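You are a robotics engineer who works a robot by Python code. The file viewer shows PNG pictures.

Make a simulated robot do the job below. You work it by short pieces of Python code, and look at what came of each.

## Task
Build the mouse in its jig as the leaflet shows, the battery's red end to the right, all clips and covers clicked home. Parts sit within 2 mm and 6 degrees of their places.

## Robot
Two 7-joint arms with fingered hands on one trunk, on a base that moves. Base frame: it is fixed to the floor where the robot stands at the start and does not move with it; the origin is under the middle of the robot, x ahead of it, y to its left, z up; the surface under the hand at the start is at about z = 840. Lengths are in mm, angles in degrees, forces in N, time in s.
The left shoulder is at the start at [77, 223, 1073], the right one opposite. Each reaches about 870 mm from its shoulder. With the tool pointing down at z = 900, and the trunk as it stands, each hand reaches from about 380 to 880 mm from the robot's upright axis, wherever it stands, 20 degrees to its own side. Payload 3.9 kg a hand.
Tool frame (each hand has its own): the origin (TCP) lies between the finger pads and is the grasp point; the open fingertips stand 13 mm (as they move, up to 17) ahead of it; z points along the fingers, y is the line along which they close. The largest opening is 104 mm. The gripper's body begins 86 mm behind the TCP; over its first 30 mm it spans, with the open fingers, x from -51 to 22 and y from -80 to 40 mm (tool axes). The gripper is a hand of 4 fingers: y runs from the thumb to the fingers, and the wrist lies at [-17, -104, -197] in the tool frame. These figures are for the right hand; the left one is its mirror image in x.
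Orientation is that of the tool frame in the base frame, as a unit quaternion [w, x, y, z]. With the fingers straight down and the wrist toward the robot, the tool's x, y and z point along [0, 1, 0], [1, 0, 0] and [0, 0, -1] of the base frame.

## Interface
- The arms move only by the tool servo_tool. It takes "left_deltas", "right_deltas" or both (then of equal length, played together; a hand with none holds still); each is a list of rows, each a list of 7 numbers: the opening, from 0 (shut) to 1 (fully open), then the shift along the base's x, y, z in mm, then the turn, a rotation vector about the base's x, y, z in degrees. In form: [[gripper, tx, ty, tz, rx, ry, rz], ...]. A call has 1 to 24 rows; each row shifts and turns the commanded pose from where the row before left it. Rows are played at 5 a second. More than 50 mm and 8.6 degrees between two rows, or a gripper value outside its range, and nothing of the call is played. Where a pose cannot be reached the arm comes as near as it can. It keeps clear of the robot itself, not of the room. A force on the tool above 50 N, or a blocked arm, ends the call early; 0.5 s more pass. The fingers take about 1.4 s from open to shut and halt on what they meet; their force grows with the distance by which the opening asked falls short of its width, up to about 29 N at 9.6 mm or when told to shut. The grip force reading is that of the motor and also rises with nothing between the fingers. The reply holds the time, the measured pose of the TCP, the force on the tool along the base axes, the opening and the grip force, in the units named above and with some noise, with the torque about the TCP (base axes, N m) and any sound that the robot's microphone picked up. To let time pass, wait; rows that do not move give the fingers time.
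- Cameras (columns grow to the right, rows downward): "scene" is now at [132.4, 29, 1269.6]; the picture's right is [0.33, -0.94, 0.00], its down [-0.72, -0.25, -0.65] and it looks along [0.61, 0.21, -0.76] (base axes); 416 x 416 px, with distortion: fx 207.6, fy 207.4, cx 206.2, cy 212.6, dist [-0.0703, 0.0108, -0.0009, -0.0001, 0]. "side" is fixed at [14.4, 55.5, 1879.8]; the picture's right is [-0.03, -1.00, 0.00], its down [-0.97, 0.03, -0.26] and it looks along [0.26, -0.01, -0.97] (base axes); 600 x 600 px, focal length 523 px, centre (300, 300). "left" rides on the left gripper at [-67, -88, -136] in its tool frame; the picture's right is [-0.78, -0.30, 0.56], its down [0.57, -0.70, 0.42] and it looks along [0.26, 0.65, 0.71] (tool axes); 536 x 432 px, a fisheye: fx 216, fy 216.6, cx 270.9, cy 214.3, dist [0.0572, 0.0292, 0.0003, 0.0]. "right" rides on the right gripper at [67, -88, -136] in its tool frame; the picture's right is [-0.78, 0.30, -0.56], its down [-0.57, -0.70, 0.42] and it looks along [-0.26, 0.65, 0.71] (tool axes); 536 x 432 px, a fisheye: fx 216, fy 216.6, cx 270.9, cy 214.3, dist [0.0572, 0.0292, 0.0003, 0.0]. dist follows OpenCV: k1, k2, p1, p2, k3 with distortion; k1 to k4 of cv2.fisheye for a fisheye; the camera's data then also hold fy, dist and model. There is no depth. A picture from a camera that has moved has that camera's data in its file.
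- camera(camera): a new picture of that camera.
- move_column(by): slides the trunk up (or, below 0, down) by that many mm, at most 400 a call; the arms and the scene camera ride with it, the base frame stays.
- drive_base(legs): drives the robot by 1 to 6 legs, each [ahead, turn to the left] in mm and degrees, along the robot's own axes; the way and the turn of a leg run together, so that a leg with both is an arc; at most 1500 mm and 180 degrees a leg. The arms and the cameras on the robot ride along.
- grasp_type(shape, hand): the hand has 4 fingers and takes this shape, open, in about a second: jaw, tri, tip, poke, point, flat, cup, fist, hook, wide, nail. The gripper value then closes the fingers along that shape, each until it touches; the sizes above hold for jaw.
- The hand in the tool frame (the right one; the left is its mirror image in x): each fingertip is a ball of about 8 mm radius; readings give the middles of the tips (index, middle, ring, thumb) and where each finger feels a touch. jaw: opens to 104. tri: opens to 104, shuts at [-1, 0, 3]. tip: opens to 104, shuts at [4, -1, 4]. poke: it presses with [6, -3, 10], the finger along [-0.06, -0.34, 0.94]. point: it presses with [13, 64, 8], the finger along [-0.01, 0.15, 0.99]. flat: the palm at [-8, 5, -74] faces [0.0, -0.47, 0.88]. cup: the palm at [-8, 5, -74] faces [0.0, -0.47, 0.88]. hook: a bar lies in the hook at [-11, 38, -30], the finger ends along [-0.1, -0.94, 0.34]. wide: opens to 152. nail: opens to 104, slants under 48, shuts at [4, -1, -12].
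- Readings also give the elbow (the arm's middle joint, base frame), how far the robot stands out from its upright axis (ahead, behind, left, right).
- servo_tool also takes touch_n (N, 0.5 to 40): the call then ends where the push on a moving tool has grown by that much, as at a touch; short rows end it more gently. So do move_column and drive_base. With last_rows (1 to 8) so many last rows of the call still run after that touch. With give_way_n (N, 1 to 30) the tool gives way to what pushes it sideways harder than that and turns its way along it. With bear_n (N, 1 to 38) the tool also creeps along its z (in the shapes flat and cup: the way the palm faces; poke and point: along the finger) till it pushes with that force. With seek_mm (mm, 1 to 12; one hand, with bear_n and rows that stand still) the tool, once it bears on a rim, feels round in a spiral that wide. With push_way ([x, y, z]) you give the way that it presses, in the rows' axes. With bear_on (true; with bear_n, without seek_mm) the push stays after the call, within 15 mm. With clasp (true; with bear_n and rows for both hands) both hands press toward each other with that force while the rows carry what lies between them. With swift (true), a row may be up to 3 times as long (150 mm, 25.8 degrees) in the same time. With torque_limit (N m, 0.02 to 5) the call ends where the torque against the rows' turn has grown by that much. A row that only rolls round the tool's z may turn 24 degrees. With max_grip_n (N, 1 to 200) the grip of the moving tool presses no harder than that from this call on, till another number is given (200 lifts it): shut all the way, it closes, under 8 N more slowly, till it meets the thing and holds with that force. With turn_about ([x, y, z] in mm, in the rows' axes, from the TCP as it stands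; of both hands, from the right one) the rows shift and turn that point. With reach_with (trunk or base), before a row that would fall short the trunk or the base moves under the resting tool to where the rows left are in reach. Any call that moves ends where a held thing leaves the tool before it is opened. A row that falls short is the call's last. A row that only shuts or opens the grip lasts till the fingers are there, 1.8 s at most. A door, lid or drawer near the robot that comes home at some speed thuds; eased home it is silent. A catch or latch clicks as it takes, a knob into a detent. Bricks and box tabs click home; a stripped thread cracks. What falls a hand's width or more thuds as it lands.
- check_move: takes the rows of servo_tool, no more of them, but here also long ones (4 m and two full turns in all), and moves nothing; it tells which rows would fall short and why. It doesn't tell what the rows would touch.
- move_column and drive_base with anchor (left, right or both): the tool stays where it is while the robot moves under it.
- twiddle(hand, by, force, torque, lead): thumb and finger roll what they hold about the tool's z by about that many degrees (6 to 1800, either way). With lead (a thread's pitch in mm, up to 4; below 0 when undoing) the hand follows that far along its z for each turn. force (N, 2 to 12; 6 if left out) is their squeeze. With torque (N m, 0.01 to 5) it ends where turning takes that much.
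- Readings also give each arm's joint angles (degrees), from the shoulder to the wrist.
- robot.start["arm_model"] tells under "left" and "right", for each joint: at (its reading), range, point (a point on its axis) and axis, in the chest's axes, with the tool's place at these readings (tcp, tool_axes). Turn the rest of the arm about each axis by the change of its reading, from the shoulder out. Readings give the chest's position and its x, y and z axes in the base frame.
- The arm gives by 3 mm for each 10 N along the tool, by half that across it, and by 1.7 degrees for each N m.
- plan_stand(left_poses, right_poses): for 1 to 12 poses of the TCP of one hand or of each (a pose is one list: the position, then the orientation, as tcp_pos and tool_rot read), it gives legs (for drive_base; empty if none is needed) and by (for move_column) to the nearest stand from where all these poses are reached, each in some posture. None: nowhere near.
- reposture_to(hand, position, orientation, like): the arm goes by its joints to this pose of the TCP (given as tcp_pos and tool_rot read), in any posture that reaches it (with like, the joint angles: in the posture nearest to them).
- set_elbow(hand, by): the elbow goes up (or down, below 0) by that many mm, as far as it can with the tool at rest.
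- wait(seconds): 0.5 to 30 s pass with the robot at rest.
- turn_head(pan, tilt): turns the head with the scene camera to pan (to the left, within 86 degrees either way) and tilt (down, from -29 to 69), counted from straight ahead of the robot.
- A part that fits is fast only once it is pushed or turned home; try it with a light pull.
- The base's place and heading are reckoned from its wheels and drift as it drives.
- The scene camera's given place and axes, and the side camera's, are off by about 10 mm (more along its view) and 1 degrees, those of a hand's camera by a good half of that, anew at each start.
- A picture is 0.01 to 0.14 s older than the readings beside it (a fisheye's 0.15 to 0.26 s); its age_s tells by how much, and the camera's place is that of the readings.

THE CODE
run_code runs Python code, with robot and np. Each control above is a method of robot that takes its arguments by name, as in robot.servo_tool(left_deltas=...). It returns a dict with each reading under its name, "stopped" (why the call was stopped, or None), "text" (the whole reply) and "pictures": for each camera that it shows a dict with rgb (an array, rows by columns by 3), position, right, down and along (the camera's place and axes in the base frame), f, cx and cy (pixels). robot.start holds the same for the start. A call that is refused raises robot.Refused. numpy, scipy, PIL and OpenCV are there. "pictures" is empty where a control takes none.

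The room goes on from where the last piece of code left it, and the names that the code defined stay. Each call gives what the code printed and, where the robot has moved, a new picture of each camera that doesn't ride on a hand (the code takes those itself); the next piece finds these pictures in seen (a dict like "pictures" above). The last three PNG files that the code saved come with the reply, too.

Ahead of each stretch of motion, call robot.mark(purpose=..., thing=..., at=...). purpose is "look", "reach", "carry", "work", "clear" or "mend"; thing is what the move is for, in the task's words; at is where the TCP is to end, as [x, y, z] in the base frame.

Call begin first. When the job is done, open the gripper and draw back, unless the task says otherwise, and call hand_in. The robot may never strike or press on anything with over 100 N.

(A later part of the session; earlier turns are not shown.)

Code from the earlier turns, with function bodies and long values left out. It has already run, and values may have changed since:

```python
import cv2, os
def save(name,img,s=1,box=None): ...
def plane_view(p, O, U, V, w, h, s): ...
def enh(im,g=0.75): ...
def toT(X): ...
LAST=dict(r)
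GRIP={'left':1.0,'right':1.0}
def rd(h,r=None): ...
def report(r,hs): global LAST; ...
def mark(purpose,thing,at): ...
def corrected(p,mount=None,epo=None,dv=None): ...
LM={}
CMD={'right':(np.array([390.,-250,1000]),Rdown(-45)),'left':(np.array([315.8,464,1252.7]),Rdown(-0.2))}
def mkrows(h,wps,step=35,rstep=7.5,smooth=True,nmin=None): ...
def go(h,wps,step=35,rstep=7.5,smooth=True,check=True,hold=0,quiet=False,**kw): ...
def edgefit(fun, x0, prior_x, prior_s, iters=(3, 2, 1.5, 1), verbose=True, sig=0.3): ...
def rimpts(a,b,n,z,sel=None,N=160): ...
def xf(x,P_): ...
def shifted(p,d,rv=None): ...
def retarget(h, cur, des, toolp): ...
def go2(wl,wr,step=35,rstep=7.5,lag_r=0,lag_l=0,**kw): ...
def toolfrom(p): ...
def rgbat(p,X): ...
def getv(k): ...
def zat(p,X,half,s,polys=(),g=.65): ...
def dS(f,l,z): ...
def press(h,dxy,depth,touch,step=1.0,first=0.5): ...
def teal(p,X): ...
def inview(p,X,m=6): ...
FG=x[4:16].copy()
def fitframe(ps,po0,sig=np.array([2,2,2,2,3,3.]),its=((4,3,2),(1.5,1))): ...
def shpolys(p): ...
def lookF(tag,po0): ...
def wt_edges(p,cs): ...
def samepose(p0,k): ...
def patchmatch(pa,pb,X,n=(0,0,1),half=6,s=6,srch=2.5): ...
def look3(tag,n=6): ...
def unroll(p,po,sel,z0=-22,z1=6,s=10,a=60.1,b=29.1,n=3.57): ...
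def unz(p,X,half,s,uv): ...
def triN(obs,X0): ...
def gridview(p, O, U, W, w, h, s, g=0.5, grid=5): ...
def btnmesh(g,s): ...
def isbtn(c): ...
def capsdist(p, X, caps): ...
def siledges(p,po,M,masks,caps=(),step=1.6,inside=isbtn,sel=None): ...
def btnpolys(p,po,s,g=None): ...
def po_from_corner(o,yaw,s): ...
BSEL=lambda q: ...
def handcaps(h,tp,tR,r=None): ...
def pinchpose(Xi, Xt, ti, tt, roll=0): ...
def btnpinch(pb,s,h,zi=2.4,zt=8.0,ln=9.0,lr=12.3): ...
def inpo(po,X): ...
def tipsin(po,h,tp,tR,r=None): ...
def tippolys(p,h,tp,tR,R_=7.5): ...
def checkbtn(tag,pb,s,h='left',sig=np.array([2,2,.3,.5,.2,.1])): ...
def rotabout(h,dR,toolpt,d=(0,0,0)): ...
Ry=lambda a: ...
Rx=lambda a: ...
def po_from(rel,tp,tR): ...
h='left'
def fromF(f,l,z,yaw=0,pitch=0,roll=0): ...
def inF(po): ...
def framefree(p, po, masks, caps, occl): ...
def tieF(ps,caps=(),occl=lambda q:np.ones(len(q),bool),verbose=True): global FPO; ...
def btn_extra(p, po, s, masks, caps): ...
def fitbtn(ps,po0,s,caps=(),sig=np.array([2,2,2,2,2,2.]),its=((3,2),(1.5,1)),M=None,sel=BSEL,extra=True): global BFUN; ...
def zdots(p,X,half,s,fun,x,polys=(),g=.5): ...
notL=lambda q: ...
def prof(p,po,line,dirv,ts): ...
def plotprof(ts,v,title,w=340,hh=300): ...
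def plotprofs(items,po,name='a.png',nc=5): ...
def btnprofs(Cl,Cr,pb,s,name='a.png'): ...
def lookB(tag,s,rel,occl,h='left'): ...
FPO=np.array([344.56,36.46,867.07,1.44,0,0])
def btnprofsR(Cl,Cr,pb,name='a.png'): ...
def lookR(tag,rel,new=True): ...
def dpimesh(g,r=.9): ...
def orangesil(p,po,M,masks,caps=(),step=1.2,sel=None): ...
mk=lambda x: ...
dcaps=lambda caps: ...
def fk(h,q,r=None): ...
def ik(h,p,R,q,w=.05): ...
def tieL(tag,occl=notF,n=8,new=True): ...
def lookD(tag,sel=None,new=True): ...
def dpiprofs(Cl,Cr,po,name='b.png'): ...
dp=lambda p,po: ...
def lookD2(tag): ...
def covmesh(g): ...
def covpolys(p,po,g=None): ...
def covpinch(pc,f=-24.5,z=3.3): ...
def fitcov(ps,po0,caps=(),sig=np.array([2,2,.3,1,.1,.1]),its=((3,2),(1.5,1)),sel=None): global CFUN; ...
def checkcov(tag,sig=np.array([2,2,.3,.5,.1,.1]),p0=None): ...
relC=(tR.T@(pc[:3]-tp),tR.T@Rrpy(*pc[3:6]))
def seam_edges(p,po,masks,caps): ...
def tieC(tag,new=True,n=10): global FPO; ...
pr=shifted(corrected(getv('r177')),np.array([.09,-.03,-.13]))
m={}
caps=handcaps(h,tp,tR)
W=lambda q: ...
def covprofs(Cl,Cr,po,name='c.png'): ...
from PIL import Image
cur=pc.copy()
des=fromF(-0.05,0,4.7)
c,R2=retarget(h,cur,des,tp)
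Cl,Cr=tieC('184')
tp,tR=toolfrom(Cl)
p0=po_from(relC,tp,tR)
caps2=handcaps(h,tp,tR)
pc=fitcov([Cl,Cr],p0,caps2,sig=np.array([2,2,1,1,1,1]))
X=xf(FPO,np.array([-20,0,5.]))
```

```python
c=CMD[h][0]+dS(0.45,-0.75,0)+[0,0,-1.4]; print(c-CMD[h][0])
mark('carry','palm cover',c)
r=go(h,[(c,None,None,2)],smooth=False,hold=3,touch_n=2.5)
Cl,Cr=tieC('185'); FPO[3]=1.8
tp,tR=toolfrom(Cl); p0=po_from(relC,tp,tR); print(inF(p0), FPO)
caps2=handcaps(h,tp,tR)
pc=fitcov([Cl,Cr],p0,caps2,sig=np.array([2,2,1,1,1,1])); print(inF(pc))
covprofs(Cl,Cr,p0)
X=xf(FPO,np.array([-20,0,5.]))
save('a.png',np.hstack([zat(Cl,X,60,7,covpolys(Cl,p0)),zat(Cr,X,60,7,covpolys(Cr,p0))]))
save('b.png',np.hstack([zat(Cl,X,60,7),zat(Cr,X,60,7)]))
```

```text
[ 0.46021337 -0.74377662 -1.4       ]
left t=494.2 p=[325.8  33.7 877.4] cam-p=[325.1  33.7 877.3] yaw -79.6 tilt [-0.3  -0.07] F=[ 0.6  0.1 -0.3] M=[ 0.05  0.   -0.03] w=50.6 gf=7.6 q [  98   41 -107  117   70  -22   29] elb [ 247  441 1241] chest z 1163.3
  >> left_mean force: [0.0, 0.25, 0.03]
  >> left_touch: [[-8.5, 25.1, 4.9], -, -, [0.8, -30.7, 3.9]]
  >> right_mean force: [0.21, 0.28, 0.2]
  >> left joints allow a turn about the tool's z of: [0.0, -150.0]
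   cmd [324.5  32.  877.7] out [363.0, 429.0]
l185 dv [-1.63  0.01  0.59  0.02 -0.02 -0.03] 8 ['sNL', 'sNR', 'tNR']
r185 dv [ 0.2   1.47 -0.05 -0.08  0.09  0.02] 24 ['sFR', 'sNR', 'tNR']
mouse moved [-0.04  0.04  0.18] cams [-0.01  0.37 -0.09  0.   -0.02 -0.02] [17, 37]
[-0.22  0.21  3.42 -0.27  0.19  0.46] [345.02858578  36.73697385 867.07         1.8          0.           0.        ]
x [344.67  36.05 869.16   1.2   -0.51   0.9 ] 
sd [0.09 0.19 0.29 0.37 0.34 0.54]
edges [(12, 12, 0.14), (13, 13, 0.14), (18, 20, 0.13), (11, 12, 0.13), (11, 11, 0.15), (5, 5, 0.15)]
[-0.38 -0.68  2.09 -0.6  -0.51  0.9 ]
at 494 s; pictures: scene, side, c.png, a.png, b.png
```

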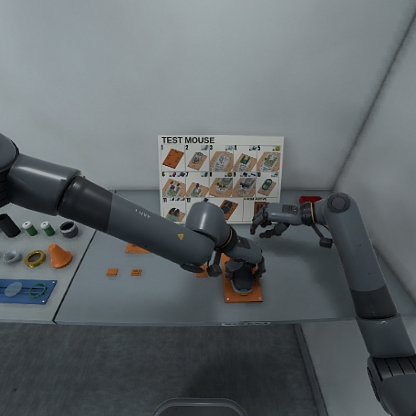

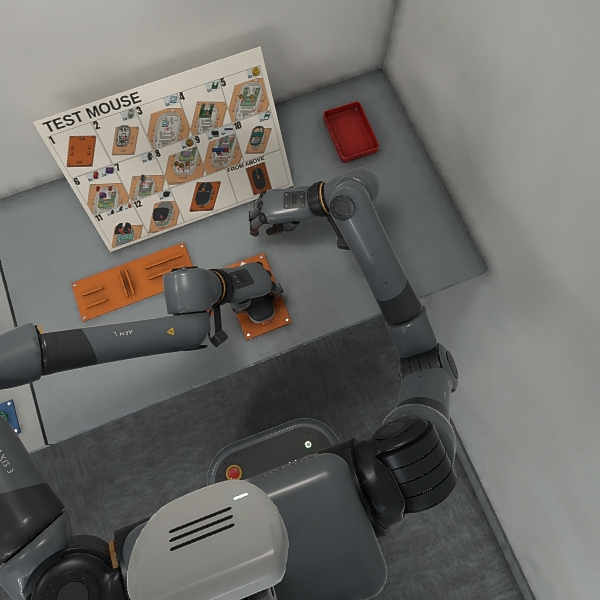

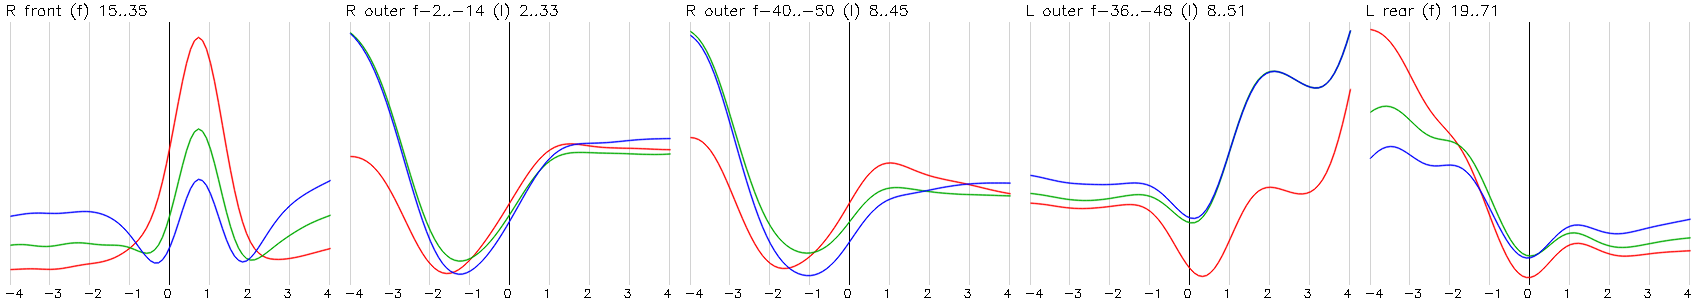

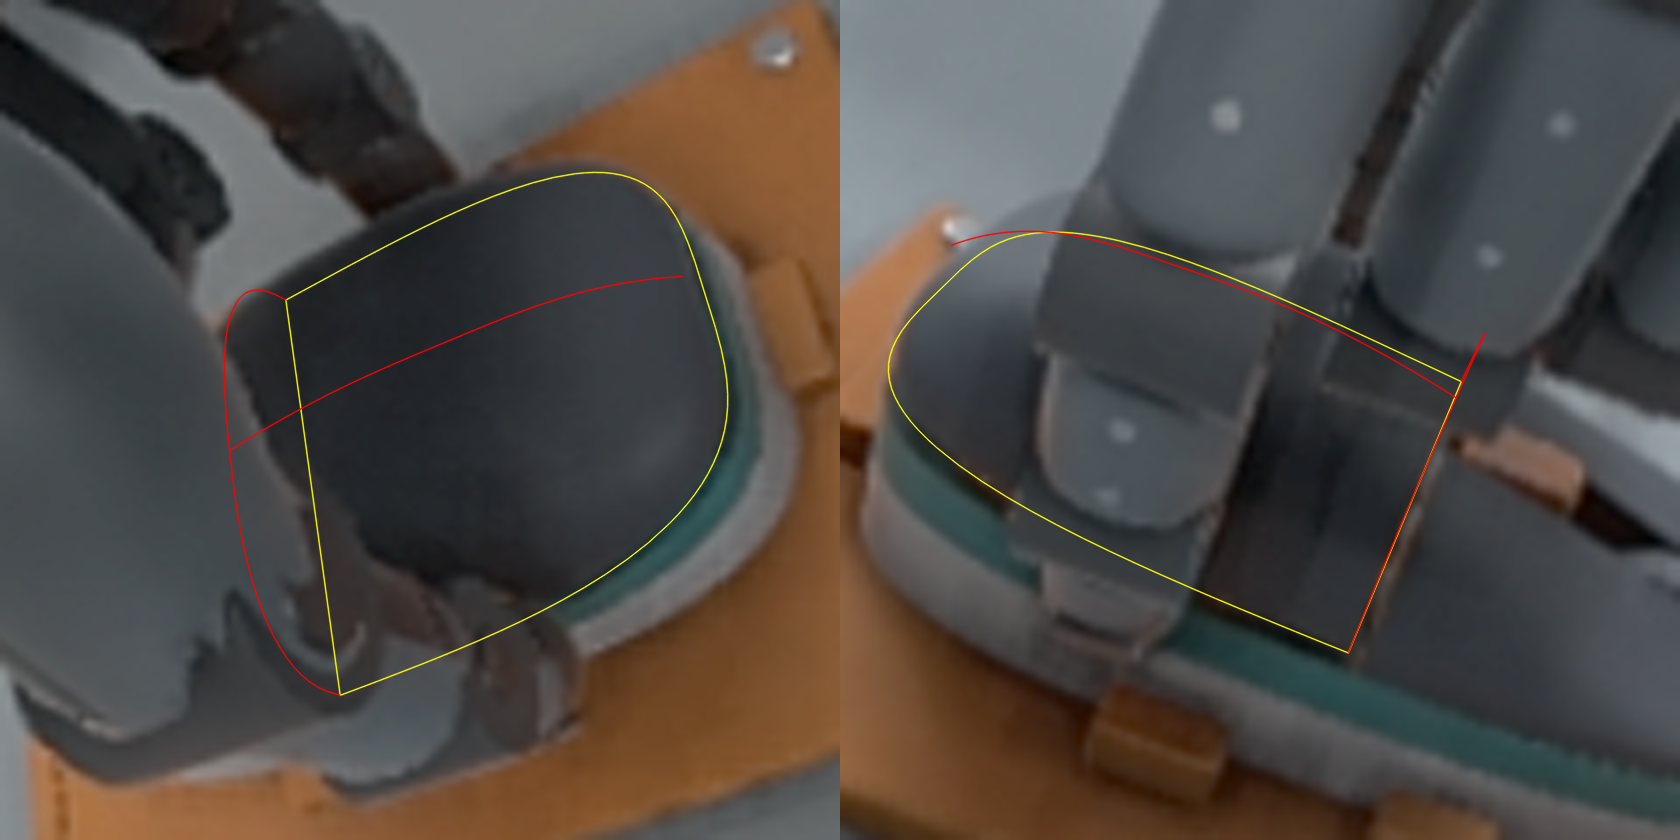

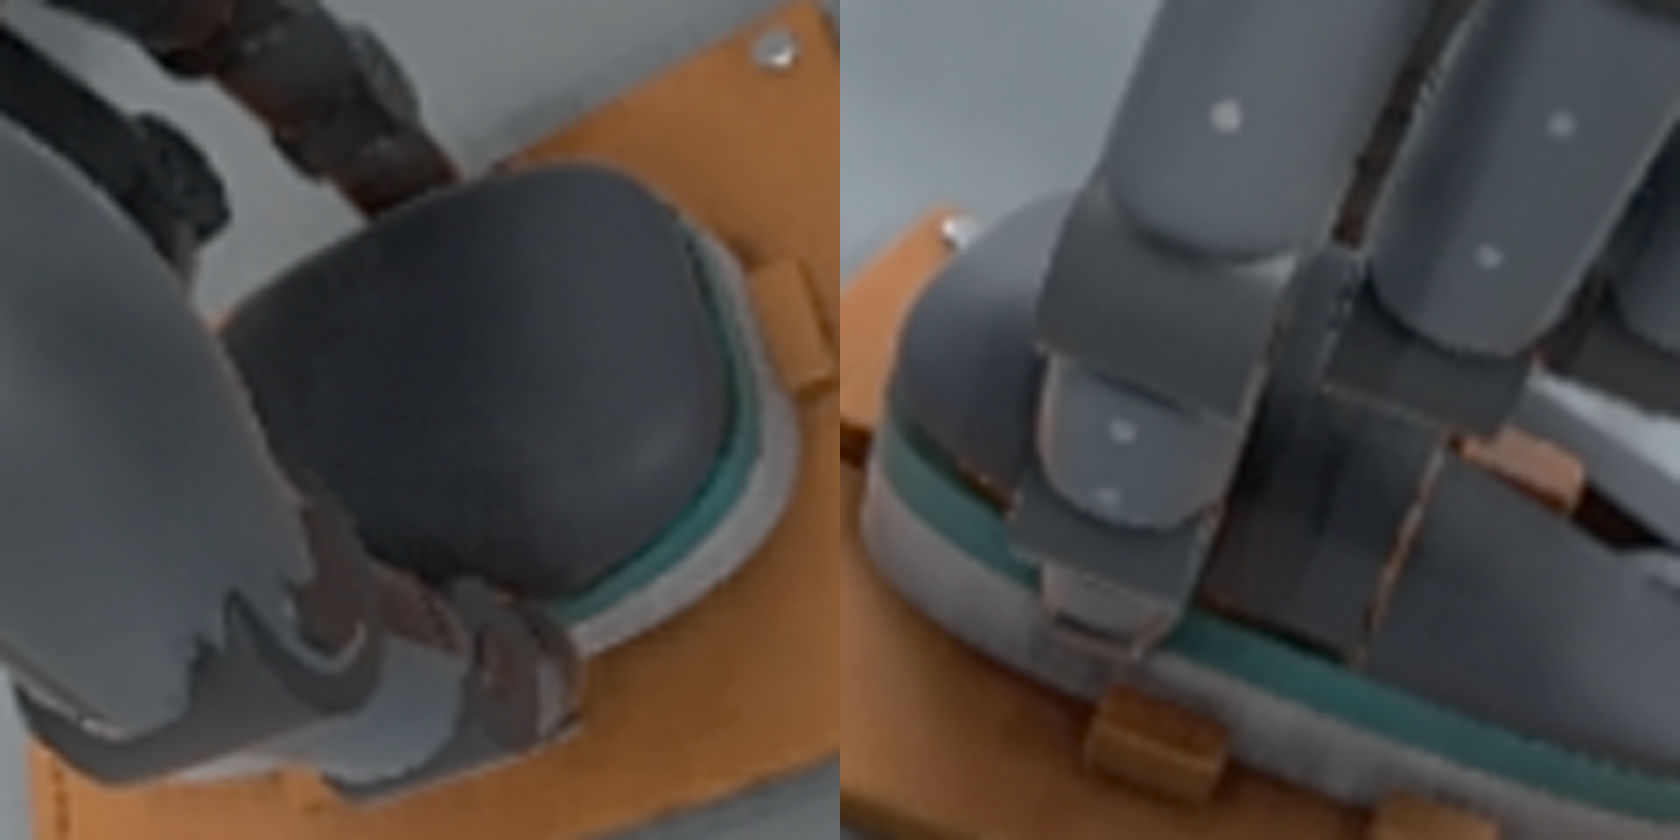

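```python
mark('work','palm cover',CMD[h][0]-[0,0,3.5])
r=press(h,(0,0),5.5,7,step=0.8)
Cl,Cr=tieC('186'); FPO[3]=1.8
tp,tR=toolfrom(Cl); p0=po_from(relC,tp,tR); print(inF(p0), FPO)
caps2=handcaps(h,tp,tR)
pc=fitcov([Cl,Cr],p0,caps2,sig=np.array([2,2,1,1,1,1])); print(inF(pc))
X=xf(FPO,np.array([-20,0,5.]))
save('b.png',np.hstack([zat(Cl,X,60,7),zat(Cr,X,60,7)]))
```

```text
left t=496.1 p=[324.4  32.1 872.8] cam-p=[325.2  32.4 874.6] yaw -79.7 tilt [-0.23 -0.24] F=[0.2 1.3 2.5] M=[-0.04 -0.02 -0.02] w=50.6 gf=6.4 q [  98   40 -107  116   69  -22   30] elb [ 248  438 1237] chest z 1163.3
  >> left_touch: [[-9.1, 24.5, 5.0], -, -, [0.2, -30.6, 3.8]]
  >> left joints allow a turn about the tool's z of: [0.0, -150.0]
  >> heard: snap
   cmd [324.5  32.  872.2] out [362.0, 429.0]
sank -4.6
l186 dv [-2.2   0.42  0.74  0.02 -0.01  0.  ] 8 ['sNL', 'sNR', 'tNR']
r186 dv [ 0.16  1.3  -0.11 -0.08  0.09  0.01] 23 ['sFR', 'sNR', 'tNR']
mouse moved [-0.1  -0.11  0.07] cams [ 0.1   0.17 -0.02  0.01  0.01  0.01] [19, 36]
[-0.45 -0.72  0.96 -0.31  0.13  0.29] [344.92548095  36.63148235 867.07         1.8          0.           0.        ]
x [344.82  36.08 868.07   1.81  -0.32  -0.72] 
sd [0.1  0.19 0.29 0.37 0.35 0.57]
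edges [(13, 13, 0.15), (14, 14, 0.12), (17, 18, 0.23), (11, 11, 0.18), (10, 10, 0.1), (3, 3, 0.29)]
[-0.12 -0.55  1.    0.01 -0.32 -0.72]
at 496 s; pictures: scene, side, b.png
```

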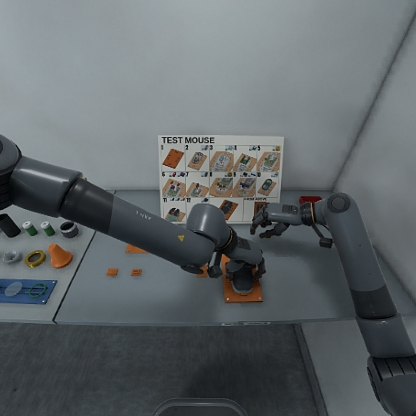

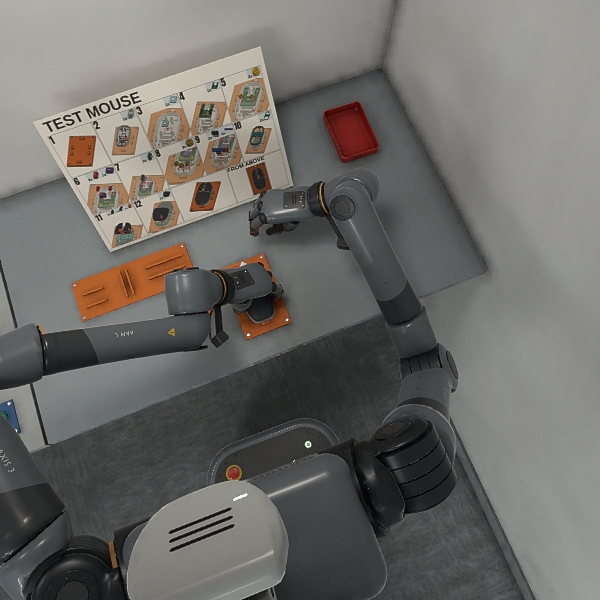

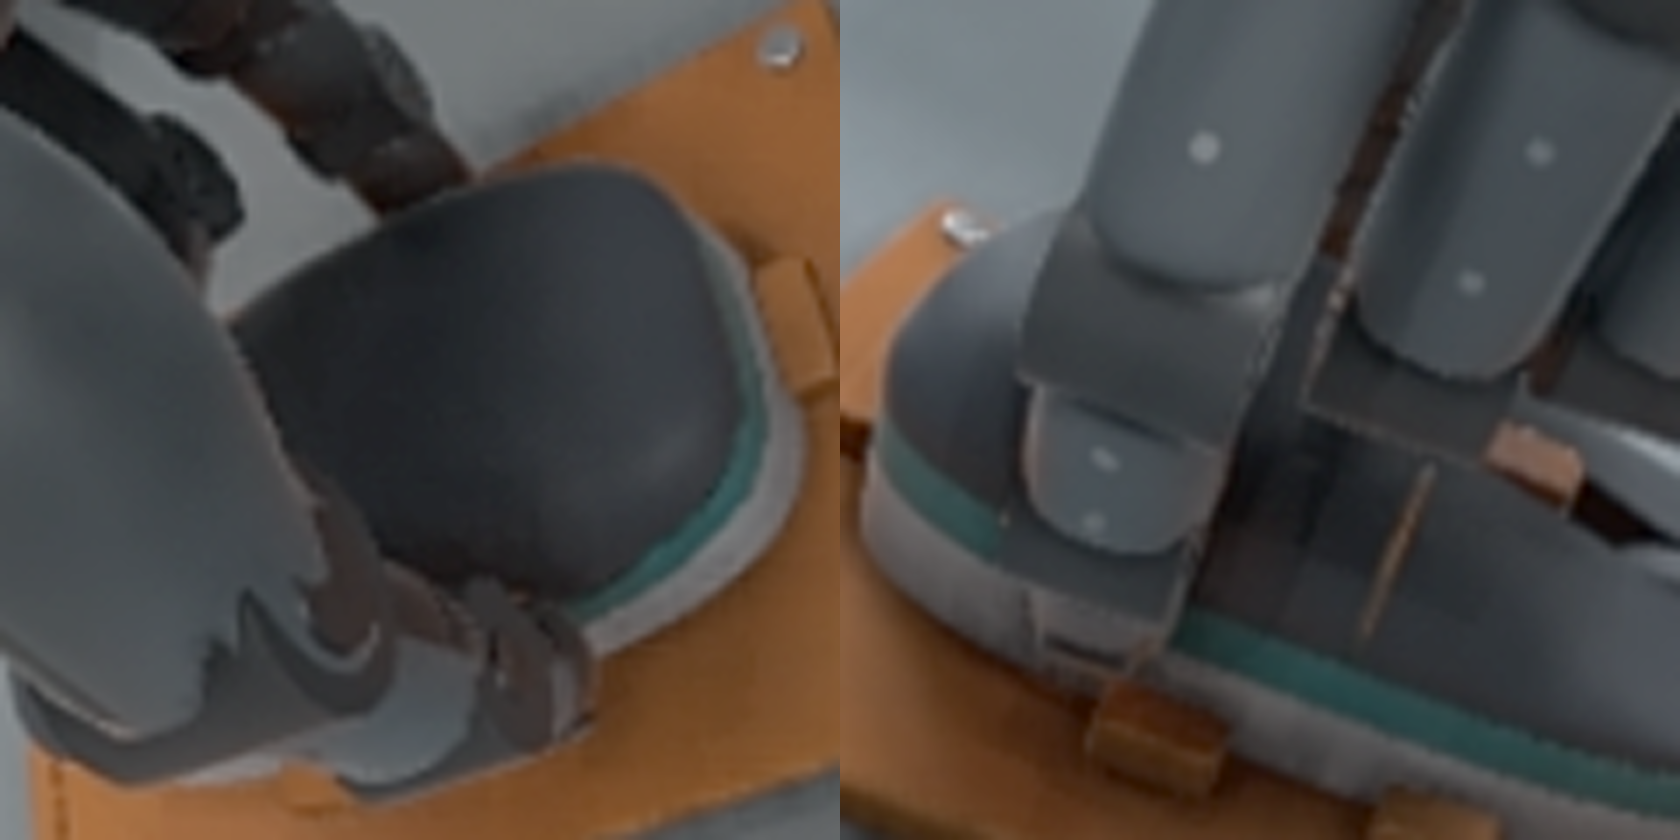

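```python
c=CMD[h][0].copy(); c[2]+=0.8
end=c+[0,0,48]
mark('clear','palm cover',end)
rows=[[0.66,0,0,0.8,0,0,0],[0.66,0,0,4,0,0,0],[0.7,0,0,12,0,0,0],[0.75,0,0,18,0,0,0],[0.8,0,0,14,0,0,0]]
rows=[[0.66,0,0,0,0,0,0]]+[[r_[0],0,0,r_[3]+(0.8 if i==0 else 0),0,0,0] for i,r_ in enumerate(rows[1:])]
print(robot.check_move(left_deltas=rows)['text'])
r=robot.servo_tool(left_deltas=rows); GRIP[h]=0.8; CMD[h]=(end,CMD[h][1]); report(r,[h])
Cl,Cr=tieC('187'); FPO[3]=1.8
tp,tR=toolfrom(Cl); caps2=handcaps(h,tp,tR)
pc=fitcov([Cl,Cr],fromF(0,0,0.7),caps2,sig=np.array([2,2,1,1,1,1])); print(inF(pc))
X=xf(FPO,np.array([-5,0,0.]))
save('b.png',np.hstack([zat(Cl,X,70,6),zat(Cr,X,84,5)]))
```

```text
every row is in reach
left fingertips at the last pose, as now bent (base frame): [[301.0, 107.0, 917.0], [304.0, 146.0, 977.0], [320.0, 157.0, 984.0], [277.0, 170.0, 918.0]]
left t=498.6 p=[323.9  33.  919.5] cam-p=[323.6  34.3 920.6] yaw -79.6 tilt [-0.79  0.27] F=[0.  0.1 0.4] M=[-0.   -0.01  0.  ] w=84.9 gf=0.0 q [ 105   43 -106  119   82  -23   24] elb [ 238  442 1277] chest z 1163.5
  >> left joints allow a turn about the tool's z of: [0.0, 0.0]
l187 dv [-1.67 -0.12  0.96 -0.03 -0.11 -0.01] 12 ['sFL', 'sNL', 'sNR', 'tNR']
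r187 dv [-0.29  1.39 -0.43 -0.08  0.09  0.01] 24 ['sFR', 'sNR', 'tNR']
mouse moved [ 0.03 -0.03  0.2 ] cams [-0.04  0.33 -0.08 -0.   -0.01 -0.01] [18, 56]
x [344.89  36.18 868.1    2.01   0.3    0.12] 
sd [0.1  0.17 0.15 0.33 0.29 0.22]
edges [(38, 38, 0.14), (7, 7, 0.02), (26, 26, 0.1), (12, 12, 0.25), (27, 27, 0.12), (12, 12, 0.07)]
[-0.08 -0.42  1.03  0.21  0.3   0.12]
at 499 s; pictures: scene, side, b.png
```

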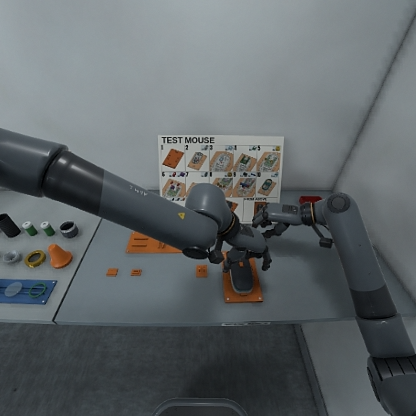

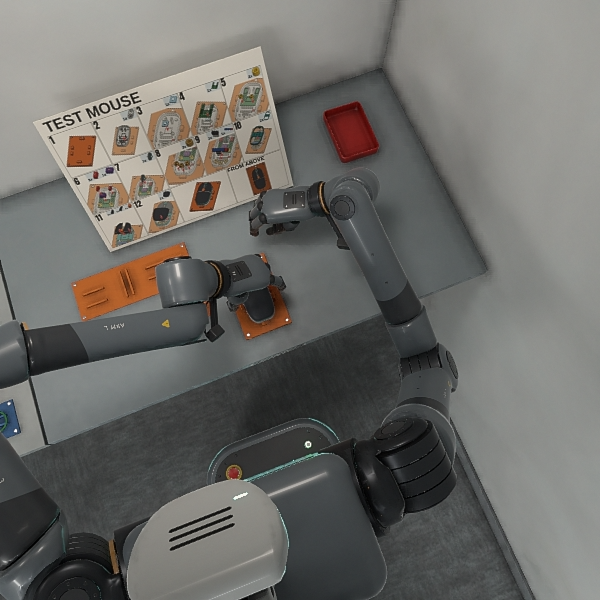

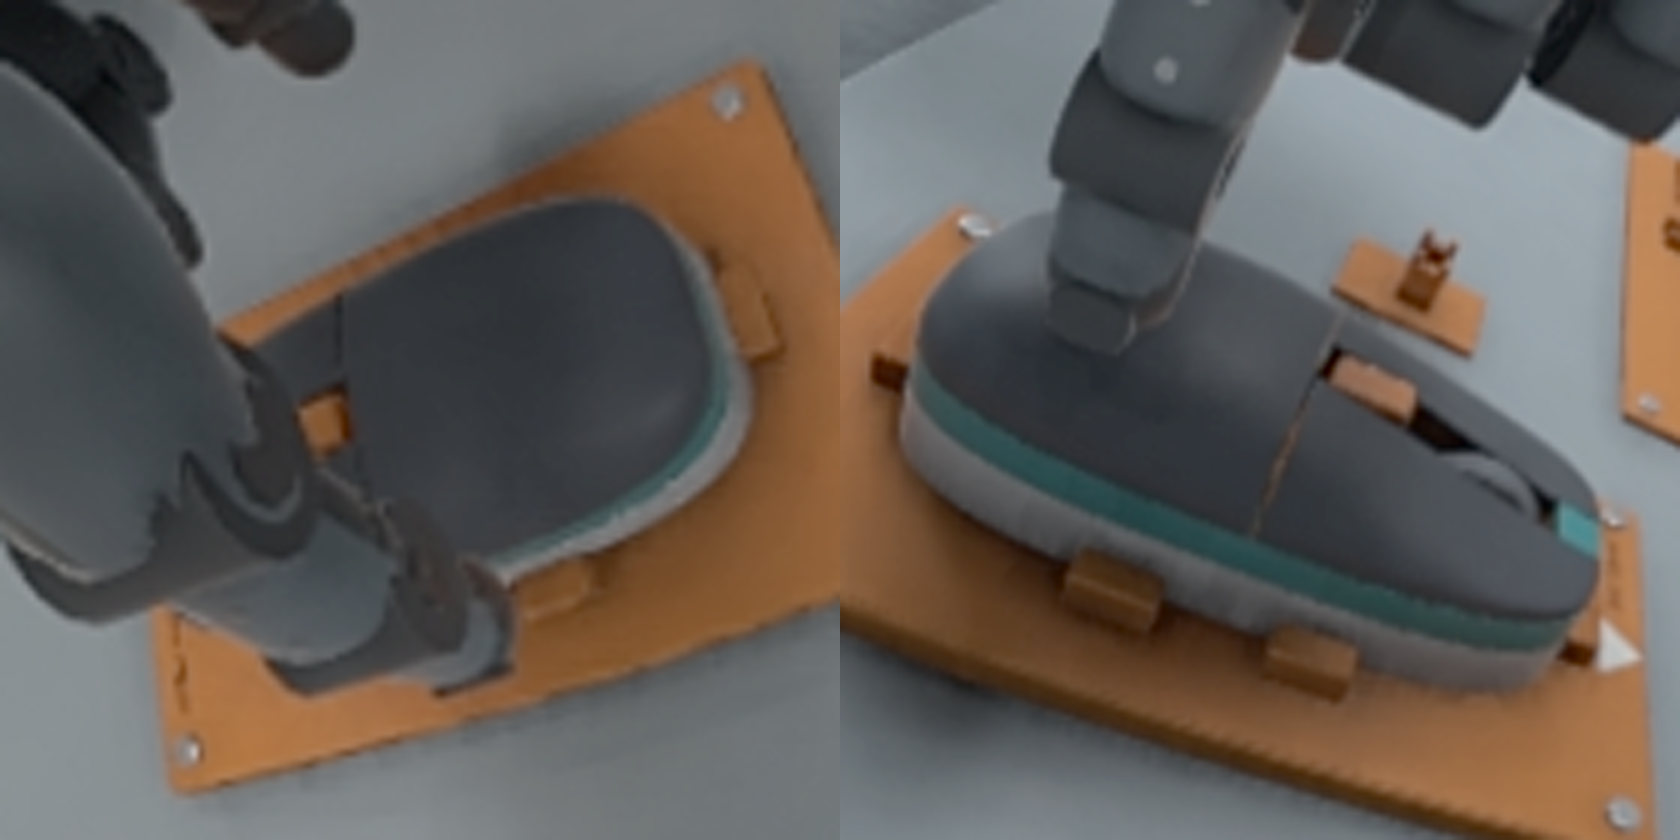

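```python
S={n:LM[n]['X'] for n in ('sFL','sFR','sNL','sNR')}
for n in S: print(n,np.round(S[n],2))
JC=np.mean(list(S.values()),0); d=(S['sFL']+S['sFR']-S['sNL']-S['sNR'])
print('jig centre',np.round(JC,2),'yaw',np.degrees(np.arctan2(d[1],d[0])))
print('mouse - jig',np.round(FPO[:2]-JC[:2],2))
im1=plane_view(Cr,np.r_[JC[:2],849.1],[0,-1,0],[1,0,0],130,190,5)
im2=plane_view(Cl,np.r_[JC[:2],849.1],[0,-1,0],[1,0,0],130,190,5)
save('a.png',np.hstack([enh(im1,.7),enh(im2,.7)]))
save('b.png',enh(Cr['rgb'],.8),2)
```

```text
sFL [417.75  79.68 850.05]
sFR [419.71  -4.24 850.12]
sNL [269.61  76.63 850.31]
sNR [271.53  -7.31 850.34]
jig centre [344.65  36.19 850.21] yaw 1.1829119126035132
mouse - jig [0.31 0.41]
at 499 s; pictures: a.png, b.png
```

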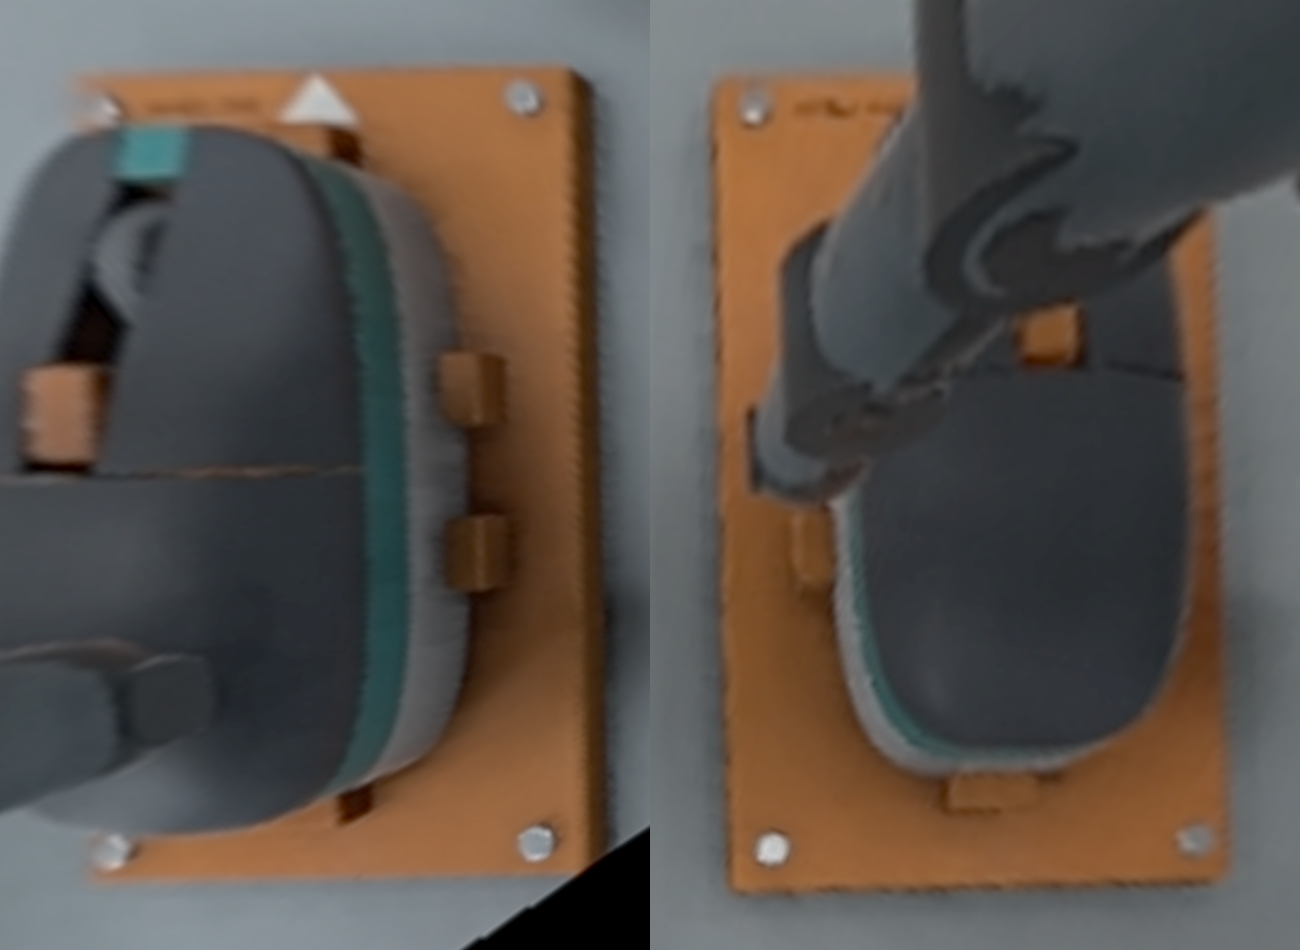

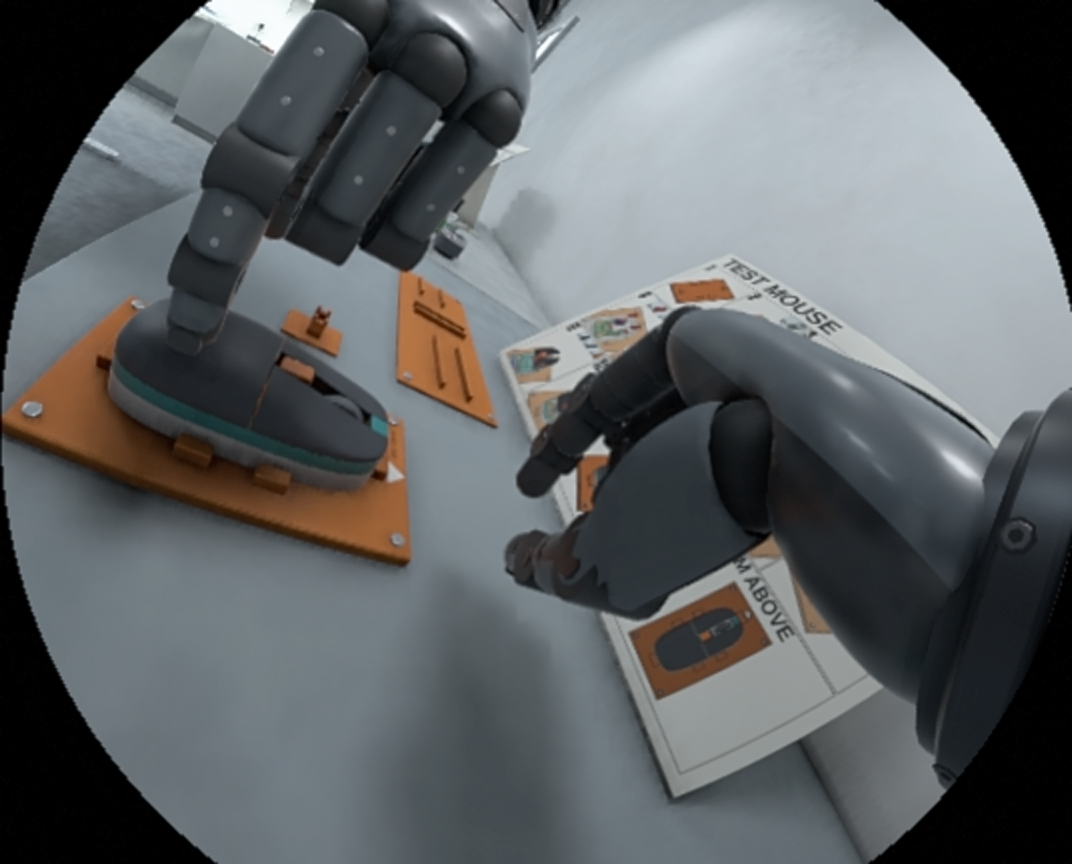

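```python
wl=[(np.array([322,60,965.]),None,1.0,35),(np.array([320,175,1000.]),None,1.0,40)]
wr=[(np.array([442,-50,950.]),None,0.6,35),(np.array([410,-150,1000.]),None,1.0,40)]
for hh,w in (('left',wl),('right',wr)):
    rows,end,g=mkrows(hh,w); print(hh,len(rows),robot.check_move(**{hh+'_deltas':rows})['text'])
```

```text
left 7 every row is in reach
left fingertips at the last pose, as now bent (base frame): [[258.0, 225.0, 995.0], [252.0, 280.0, 1046.0], [267.0, 293.0, 1054.0], [220.0, 316.0, 997.0]]
right 7 every row is in reach
right fingertips at the last pose, as now bent (base frame): [[430.0, 7.0, 998.0], [448.0, -31.0, 1035.0], [467.0, -38.0, 1041.0], [437.0, -21.0, 986.0]]
at 499 s; pictures: scene, side
```

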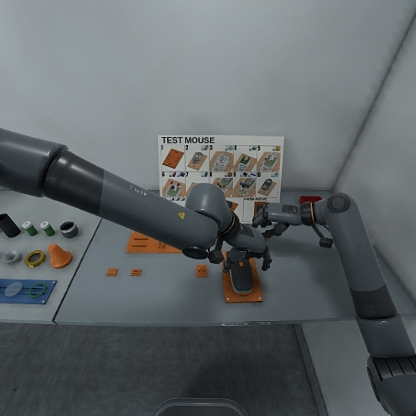

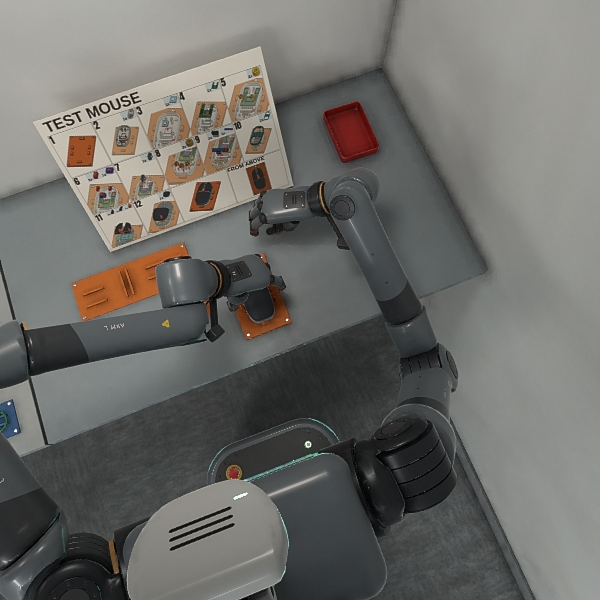

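```python
ps=seen['side']
def ray(p,u,v,z):
    d=np.array(p['along'])+(u-p['cx'])/p['f']*np.array(p['right'])+(v-p['cy'])/p['f']*np.array(p['down']); o=np.array(p['position']); return toT(o+d*(z-o[2])/d[2])
print(ray(ps,487,272,841),ray(ps,385,68,841))
print('elbow',toT(LAST['right_elbow']),LAST['right_joint angles'],LAST['stands out'])
p_,R_=rd('right'); print('wrist',p_+R_@np.array([-17,-104,-197]))
```

```text
[ 209.45899248 -439.02933548  841.        ] [ 746.06363114 -439.58416684  841.        ]
elbow [  68.10048576 -210.96417667  934.3       ] [17.4, 29.5, 1.4, 104.5, 82.6, -79.5, -48.5] [618.0, 237.0, 363.0, 429.0]
wrist [ 405.63664704 -196.32507703 1039.1957421 ]
at 499 s; pictures: none, as the robot has not moved
```

```python
wl=[(np.array([322,60,965.]),None,1.0,35),(np.array([320,165,1000.]),None,1.0,40)]
wr=[(np.array([442,-42,950.]),None,0.6,35),(np.array([420,-90,1000.]),None,1.0,40)]
mark('clear','mouse',[320,165,1000])
r=go2(wl,wr)
pl=robot.camera(camera='left')['pictures']['left']; pr=robot.camera(camera='right')['pictures']['right']
save('a.png',np.hstack([cv2.resize(enh(pl['rgb'],.8),None,fx=1.6,fy=1.6,interpolation=cv2.INTER_CUBIC),cv2.resize(enh(pr['rgb'],.8),None,fx=1.6,fy=1.6,interpolation=cv2.INTER_CUBIC)]))
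im=np.mean([robot.camera(camera='side')['pictures']['side']['rgb'].astype(float) for i in range(6)],0).astype(np.uint8)
im2=np.mean([robot.camera(camera='scene')['pictures']['scene']['rgb'].astype(float) for i in range(6)],0).astype(np.uint8)
save('b.png',np.hstack([cv2.resize(enh(im[150:350,150:350],.8),None,fx=4,fy=4,interpolation=cv2.INTER_CUBIC),cv2.resize(enh(im2[220:320,190:290],.8),None,fx=8,fy=8,interpolation=cv2.INTER_CUBIC)]))
```

```text
left t=500.5 p=[321. 167. 998.] cam-p=[320.7 166.2 999.5] yaw -79.7 tilt [-0.69  0.19] F=[-0.9 -0.7  0.5] M=[ 0.02 -0.02  0.01] w=94.8 gf=0.1 q [107  73 -98 133 111 -35  -7] elb [ 152  562 1301] chest z 1163.3
right t=500.5 p=[420.6 -95.2 995.8] cam-p=[419.3 -93.3 995.7] yaw 69.9 tilt [ 8.67 23.48] F=[-0.7 -0.1 -0.1] M=[0.01 0.01 0.  ] w=94.6 gf=0.0 q [ 18  37  14 110  93 -90 -42] elb [  63 -252  957] chest z 1163.3
  >> left joints allow a turn about the tool's z of: [180.0, -40.0]
  >> right joints allow a turn about the tool's z of: [190.0, -150.0]
at 502 s; pictures: scene, side, a.png, b.png
```

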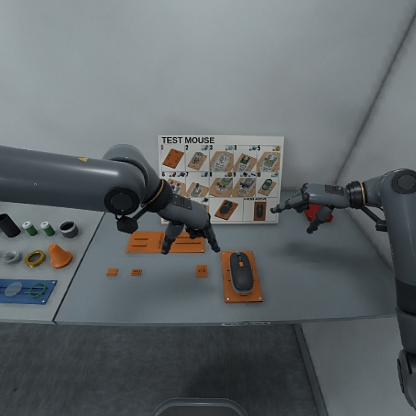

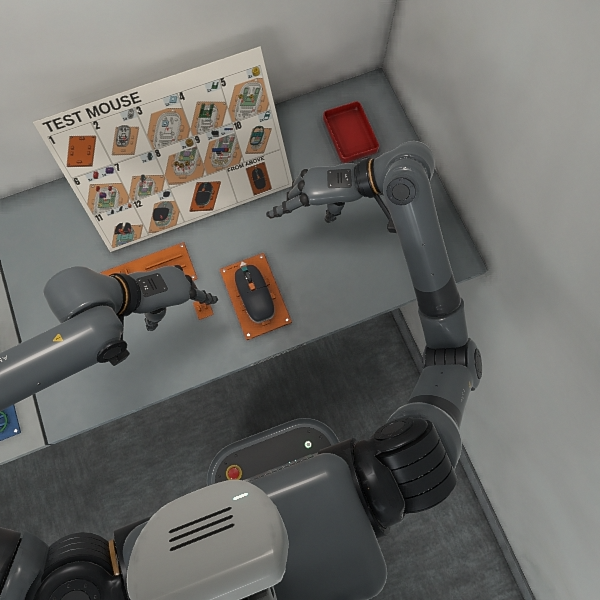

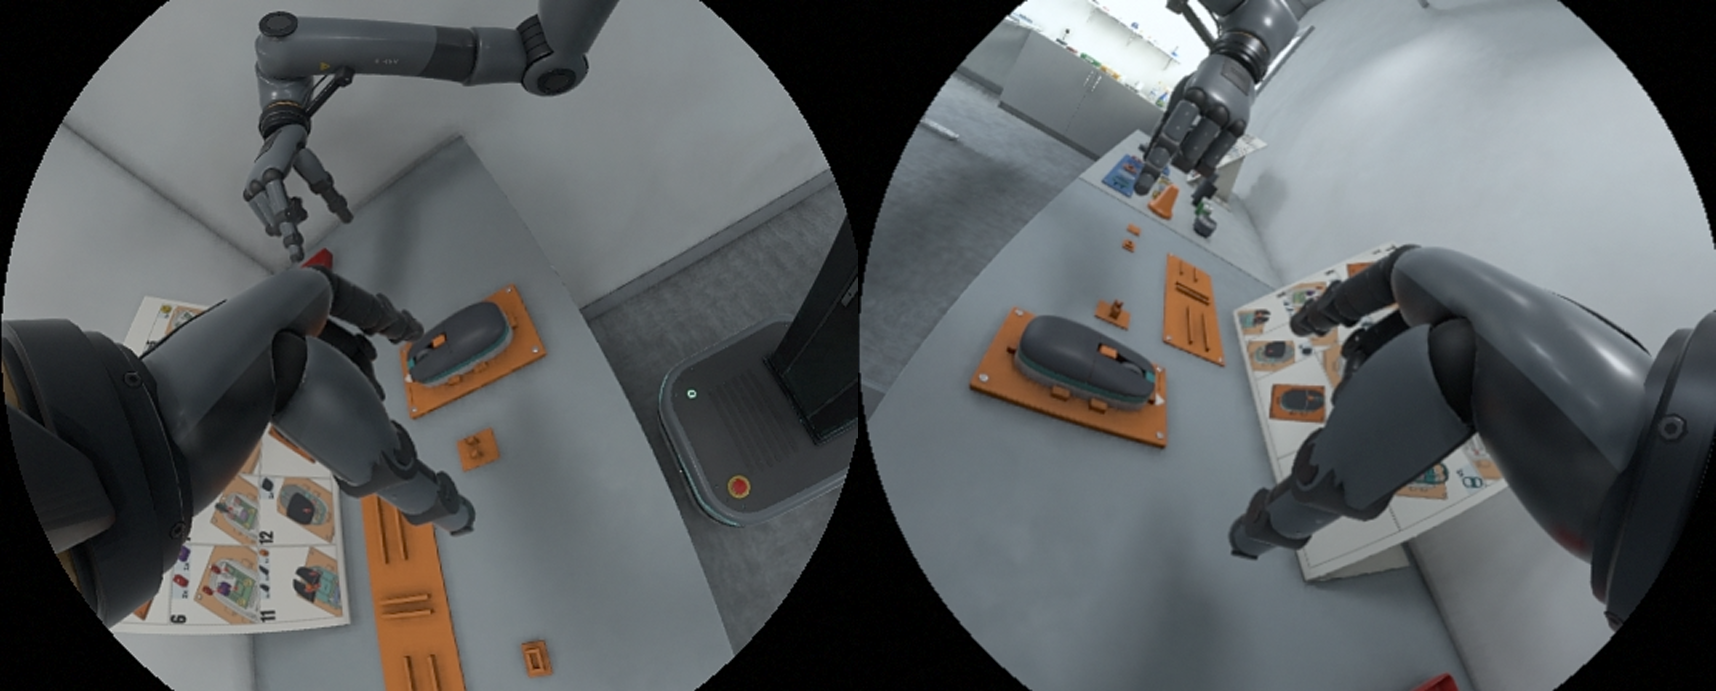

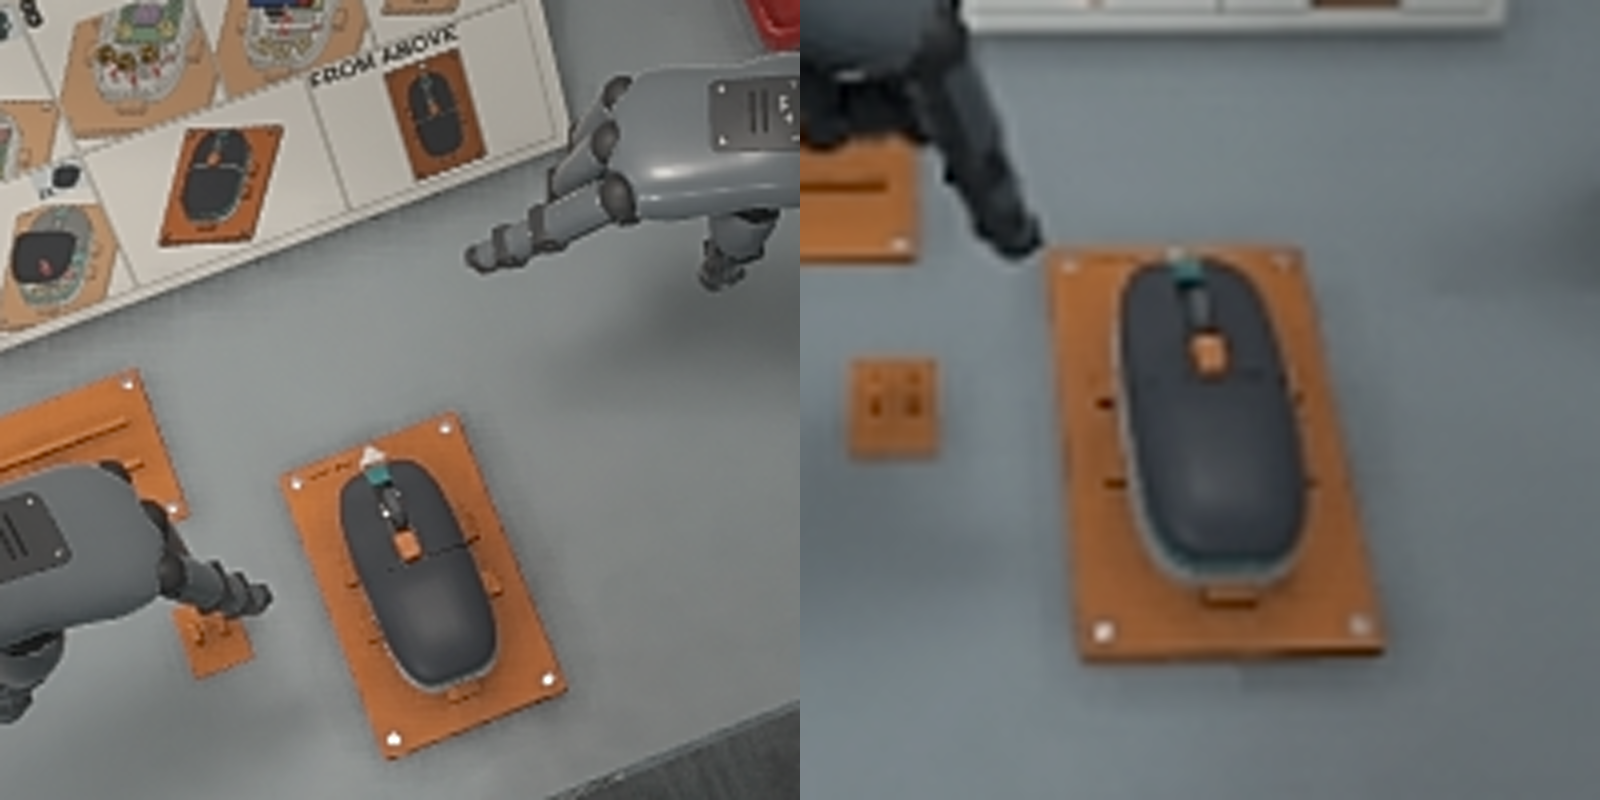

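Request:
hand_in()

```text
Handed in.
```

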